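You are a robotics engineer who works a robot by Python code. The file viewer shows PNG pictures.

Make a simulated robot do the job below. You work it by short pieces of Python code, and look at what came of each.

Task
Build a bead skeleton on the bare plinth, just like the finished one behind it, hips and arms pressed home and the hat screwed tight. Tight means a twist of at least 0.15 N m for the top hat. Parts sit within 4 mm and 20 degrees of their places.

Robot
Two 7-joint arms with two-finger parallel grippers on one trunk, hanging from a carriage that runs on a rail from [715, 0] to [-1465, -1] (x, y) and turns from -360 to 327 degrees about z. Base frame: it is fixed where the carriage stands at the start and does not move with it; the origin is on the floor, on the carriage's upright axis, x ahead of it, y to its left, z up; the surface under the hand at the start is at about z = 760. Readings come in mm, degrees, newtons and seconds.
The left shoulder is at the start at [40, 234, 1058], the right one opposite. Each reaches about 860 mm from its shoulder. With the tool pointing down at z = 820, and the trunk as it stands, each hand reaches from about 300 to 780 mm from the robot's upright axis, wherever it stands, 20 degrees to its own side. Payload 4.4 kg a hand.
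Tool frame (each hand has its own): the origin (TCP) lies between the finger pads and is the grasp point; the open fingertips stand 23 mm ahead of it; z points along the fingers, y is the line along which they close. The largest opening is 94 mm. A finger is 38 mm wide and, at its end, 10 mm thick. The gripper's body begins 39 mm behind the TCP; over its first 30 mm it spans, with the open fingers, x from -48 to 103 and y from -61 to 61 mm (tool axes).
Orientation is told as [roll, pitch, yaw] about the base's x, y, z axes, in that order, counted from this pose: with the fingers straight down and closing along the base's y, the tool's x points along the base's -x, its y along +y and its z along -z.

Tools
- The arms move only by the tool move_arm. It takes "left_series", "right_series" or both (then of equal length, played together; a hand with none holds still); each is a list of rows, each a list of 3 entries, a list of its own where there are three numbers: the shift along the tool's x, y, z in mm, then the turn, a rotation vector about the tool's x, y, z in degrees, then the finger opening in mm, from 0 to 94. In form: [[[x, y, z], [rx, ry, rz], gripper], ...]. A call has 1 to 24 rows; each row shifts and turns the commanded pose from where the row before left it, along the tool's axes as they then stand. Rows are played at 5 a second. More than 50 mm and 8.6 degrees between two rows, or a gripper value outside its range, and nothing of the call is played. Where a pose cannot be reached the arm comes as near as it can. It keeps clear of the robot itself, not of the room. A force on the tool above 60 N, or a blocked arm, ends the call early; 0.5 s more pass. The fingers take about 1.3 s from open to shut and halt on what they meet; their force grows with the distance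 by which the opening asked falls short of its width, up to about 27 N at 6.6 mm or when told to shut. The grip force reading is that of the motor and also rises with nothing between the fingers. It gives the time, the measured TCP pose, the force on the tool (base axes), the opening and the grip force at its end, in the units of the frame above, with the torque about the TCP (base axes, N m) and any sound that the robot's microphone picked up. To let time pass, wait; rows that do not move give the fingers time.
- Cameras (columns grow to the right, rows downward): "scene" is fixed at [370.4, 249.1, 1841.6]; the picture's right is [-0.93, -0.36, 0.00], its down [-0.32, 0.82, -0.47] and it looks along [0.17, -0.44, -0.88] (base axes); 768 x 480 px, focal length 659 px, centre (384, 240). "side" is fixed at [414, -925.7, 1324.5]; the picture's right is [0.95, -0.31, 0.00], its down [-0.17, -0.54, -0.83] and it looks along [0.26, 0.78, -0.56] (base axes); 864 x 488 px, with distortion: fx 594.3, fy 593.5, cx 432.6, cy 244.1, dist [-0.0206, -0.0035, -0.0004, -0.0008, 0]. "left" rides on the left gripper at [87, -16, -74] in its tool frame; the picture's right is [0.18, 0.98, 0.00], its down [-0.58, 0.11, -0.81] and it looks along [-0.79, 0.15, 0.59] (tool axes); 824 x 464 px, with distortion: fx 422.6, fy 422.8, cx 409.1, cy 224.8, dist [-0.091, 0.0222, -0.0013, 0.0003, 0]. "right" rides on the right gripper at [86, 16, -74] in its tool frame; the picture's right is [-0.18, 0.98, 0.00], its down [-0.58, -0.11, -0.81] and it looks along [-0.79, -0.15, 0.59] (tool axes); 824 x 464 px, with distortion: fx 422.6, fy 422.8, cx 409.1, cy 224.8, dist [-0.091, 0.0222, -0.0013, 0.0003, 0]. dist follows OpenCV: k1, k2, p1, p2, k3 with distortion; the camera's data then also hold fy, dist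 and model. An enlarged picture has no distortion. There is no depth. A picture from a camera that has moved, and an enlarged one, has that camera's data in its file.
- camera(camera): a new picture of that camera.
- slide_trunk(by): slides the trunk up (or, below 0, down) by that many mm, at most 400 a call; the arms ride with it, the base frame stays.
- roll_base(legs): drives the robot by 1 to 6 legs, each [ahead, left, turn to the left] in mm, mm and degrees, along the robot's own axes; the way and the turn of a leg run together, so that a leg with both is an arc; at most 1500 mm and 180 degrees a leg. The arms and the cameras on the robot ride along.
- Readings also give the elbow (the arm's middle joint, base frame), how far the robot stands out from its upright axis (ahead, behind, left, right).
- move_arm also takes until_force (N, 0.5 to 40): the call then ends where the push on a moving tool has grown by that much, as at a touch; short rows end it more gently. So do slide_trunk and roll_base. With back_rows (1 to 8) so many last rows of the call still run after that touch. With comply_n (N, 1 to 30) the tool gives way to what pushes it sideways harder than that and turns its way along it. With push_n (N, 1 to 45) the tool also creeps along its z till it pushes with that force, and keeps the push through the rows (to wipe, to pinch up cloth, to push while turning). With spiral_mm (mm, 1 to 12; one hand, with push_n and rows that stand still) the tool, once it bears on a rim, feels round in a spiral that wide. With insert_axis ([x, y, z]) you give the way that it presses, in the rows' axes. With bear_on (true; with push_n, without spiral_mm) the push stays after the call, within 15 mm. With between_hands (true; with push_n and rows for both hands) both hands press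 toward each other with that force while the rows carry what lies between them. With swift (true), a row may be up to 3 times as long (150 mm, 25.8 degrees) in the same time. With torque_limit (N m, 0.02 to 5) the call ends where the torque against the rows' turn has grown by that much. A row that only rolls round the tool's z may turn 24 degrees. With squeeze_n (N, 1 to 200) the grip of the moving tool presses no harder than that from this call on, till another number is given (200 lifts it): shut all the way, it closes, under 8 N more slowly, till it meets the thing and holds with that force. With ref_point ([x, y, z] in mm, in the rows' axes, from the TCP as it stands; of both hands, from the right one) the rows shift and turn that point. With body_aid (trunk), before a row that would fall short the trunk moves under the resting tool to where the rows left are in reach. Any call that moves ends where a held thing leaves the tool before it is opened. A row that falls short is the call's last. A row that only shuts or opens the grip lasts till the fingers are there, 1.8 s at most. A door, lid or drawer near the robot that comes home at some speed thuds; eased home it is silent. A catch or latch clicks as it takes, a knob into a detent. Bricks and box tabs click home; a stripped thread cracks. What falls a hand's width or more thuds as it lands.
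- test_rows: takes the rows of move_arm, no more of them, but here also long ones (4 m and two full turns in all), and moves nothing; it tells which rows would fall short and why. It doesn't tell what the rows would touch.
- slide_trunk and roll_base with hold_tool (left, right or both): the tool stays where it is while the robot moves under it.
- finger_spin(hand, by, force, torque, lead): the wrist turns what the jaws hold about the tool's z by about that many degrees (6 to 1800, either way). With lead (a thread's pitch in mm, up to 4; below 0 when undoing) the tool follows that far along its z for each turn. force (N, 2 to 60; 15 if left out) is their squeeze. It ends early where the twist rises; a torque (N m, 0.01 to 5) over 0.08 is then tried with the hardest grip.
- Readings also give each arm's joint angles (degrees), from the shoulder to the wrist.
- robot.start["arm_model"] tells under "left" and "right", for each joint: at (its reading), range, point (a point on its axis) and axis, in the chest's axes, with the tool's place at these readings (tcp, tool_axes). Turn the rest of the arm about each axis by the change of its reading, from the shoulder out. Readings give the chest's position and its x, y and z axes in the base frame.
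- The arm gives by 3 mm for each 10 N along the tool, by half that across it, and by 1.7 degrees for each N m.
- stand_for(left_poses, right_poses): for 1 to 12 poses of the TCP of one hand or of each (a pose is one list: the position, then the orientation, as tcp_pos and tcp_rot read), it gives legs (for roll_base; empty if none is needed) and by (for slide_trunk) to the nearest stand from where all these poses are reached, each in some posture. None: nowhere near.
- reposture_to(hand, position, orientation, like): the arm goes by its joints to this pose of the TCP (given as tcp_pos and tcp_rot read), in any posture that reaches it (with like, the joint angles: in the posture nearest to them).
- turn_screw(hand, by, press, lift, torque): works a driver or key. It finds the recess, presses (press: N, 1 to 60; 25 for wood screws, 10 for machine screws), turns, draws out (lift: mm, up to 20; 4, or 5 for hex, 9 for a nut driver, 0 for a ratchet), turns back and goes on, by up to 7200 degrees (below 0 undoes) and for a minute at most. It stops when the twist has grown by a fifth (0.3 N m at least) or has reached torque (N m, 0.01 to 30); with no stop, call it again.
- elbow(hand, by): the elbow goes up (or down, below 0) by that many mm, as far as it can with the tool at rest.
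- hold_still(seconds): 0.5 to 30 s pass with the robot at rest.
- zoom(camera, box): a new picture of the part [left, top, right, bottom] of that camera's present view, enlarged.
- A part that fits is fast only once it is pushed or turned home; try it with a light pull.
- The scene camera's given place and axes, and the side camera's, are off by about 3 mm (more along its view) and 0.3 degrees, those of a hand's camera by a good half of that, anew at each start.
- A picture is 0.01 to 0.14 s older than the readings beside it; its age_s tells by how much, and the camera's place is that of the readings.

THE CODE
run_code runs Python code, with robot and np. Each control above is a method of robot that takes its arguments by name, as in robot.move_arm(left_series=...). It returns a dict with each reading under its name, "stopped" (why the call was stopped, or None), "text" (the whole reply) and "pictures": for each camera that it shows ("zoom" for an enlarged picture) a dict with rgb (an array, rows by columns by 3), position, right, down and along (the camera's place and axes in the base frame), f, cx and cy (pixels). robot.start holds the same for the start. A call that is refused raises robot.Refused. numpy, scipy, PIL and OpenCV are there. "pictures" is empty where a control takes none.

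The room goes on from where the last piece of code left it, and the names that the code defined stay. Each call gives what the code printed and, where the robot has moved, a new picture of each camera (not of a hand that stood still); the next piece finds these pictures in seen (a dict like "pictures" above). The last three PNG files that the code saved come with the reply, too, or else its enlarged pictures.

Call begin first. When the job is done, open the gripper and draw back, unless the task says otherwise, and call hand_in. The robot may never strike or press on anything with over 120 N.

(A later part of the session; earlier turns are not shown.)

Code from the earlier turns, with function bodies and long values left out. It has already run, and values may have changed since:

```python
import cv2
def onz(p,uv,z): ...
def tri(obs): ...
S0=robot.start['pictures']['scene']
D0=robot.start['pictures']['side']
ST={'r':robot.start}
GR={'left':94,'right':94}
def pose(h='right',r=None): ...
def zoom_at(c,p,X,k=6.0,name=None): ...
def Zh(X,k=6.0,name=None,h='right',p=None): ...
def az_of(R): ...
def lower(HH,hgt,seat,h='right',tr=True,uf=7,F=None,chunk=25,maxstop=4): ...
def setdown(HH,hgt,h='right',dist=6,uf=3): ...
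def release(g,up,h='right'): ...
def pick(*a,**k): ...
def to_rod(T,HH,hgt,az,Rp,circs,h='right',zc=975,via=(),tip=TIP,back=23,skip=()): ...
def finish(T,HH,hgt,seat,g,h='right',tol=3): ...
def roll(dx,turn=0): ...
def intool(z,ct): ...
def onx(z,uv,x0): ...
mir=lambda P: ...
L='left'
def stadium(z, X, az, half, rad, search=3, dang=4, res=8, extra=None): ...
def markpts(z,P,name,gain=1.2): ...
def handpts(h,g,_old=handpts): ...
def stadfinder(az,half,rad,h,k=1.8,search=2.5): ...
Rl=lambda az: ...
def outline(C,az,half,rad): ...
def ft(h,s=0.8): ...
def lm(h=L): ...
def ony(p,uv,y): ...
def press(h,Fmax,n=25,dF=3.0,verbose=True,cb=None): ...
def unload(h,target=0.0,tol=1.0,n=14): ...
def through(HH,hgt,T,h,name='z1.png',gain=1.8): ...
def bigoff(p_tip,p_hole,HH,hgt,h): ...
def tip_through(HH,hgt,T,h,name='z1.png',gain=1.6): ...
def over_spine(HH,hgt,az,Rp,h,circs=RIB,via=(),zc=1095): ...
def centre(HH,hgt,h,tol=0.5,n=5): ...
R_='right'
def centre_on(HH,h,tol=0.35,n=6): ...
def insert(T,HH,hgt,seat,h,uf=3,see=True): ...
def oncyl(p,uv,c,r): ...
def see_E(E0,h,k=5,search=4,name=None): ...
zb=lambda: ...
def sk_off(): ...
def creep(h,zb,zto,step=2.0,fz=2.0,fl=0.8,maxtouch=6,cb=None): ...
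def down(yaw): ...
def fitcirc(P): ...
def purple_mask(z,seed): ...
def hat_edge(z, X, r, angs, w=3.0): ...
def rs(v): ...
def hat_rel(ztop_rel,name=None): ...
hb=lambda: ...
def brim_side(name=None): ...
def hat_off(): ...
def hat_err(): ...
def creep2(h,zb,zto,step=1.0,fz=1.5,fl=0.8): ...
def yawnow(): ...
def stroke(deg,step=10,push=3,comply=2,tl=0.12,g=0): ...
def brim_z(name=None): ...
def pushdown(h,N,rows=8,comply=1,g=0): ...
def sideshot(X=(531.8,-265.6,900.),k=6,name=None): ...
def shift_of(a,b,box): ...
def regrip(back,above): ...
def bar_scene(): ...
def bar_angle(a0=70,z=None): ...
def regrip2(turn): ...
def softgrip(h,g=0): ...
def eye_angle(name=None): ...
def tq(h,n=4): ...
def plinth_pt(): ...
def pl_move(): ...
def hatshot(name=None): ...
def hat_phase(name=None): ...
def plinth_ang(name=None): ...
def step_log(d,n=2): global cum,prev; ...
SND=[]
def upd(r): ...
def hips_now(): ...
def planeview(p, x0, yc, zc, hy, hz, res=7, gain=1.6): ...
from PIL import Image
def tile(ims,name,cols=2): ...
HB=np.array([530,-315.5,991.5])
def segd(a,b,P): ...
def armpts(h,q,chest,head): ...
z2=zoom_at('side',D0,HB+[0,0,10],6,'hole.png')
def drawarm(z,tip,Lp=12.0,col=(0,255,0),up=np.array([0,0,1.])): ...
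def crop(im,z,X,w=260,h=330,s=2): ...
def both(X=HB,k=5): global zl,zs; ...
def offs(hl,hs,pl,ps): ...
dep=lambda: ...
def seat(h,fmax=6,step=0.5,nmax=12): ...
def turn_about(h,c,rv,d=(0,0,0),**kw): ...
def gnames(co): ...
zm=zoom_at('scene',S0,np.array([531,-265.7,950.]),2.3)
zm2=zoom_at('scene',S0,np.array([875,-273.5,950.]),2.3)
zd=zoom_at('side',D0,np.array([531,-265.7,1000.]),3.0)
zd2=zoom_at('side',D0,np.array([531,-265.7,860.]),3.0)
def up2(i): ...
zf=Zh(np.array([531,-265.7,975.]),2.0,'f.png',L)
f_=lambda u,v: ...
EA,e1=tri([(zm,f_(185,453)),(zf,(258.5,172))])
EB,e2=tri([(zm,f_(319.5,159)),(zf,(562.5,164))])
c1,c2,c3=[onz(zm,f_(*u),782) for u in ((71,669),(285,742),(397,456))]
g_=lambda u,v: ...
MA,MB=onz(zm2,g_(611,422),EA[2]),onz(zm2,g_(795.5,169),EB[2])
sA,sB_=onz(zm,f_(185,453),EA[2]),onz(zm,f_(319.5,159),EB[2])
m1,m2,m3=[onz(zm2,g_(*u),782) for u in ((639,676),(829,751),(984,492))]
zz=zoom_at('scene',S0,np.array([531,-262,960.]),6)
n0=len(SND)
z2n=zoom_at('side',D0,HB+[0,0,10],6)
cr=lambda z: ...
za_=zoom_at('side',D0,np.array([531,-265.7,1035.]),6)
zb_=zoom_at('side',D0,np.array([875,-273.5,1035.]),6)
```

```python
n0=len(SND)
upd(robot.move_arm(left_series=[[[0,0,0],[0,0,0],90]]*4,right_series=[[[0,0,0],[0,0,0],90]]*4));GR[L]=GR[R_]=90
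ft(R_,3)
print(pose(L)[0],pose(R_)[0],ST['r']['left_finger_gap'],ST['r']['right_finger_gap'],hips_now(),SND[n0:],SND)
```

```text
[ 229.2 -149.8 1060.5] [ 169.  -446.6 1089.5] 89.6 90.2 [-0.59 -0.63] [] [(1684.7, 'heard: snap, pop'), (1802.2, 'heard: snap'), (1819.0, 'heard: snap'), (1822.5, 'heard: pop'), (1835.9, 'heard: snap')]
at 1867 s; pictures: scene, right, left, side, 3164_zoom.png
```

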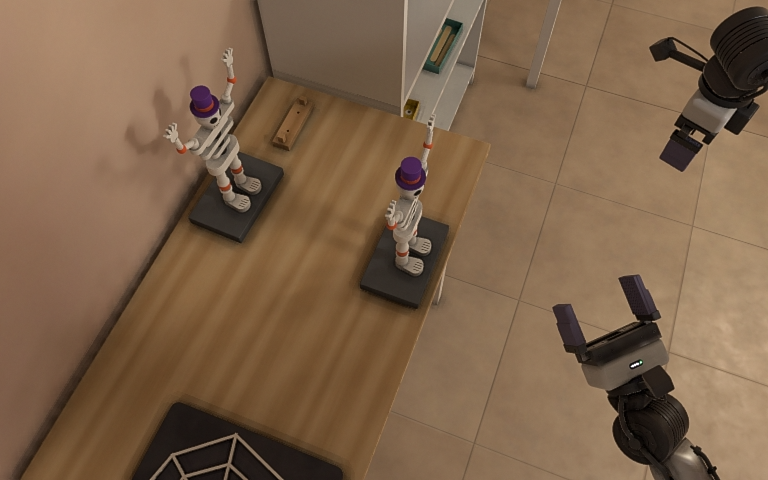

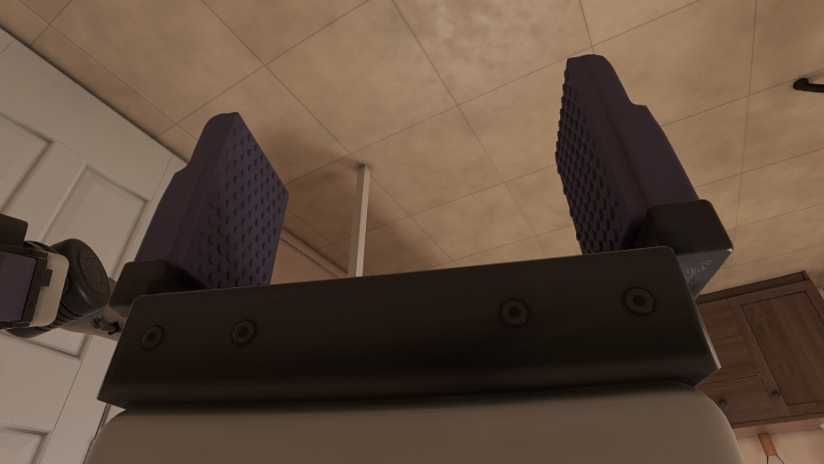

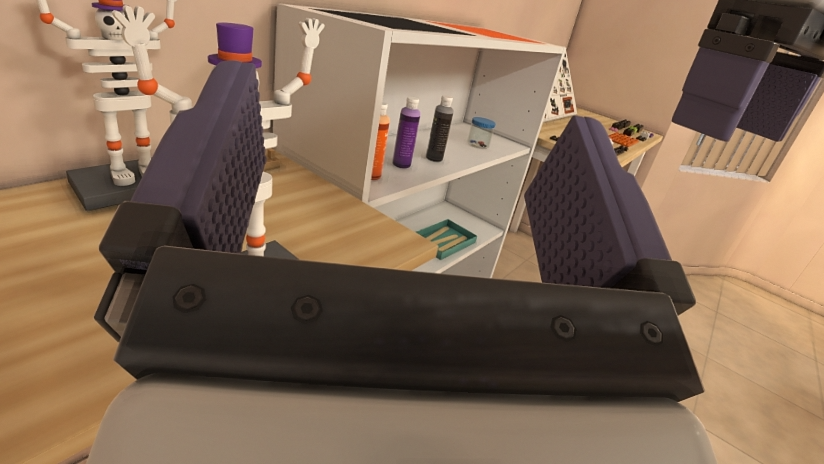

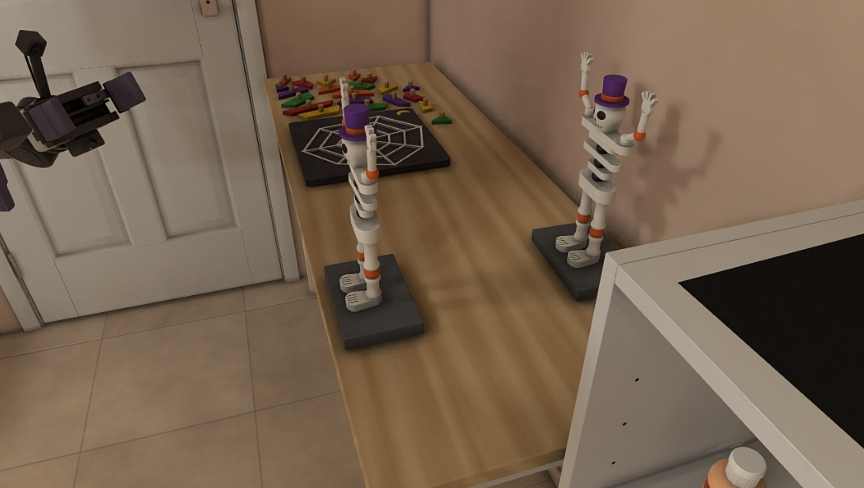

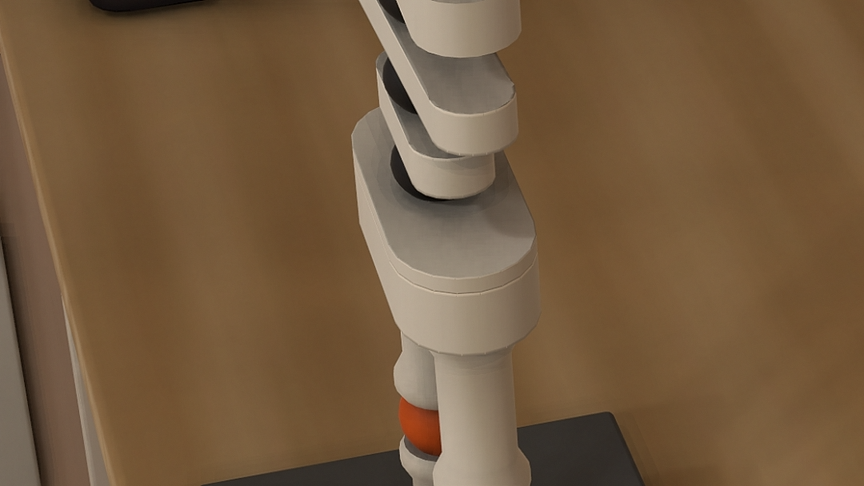

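Request:
hand_in()

```text
Handed in.
```

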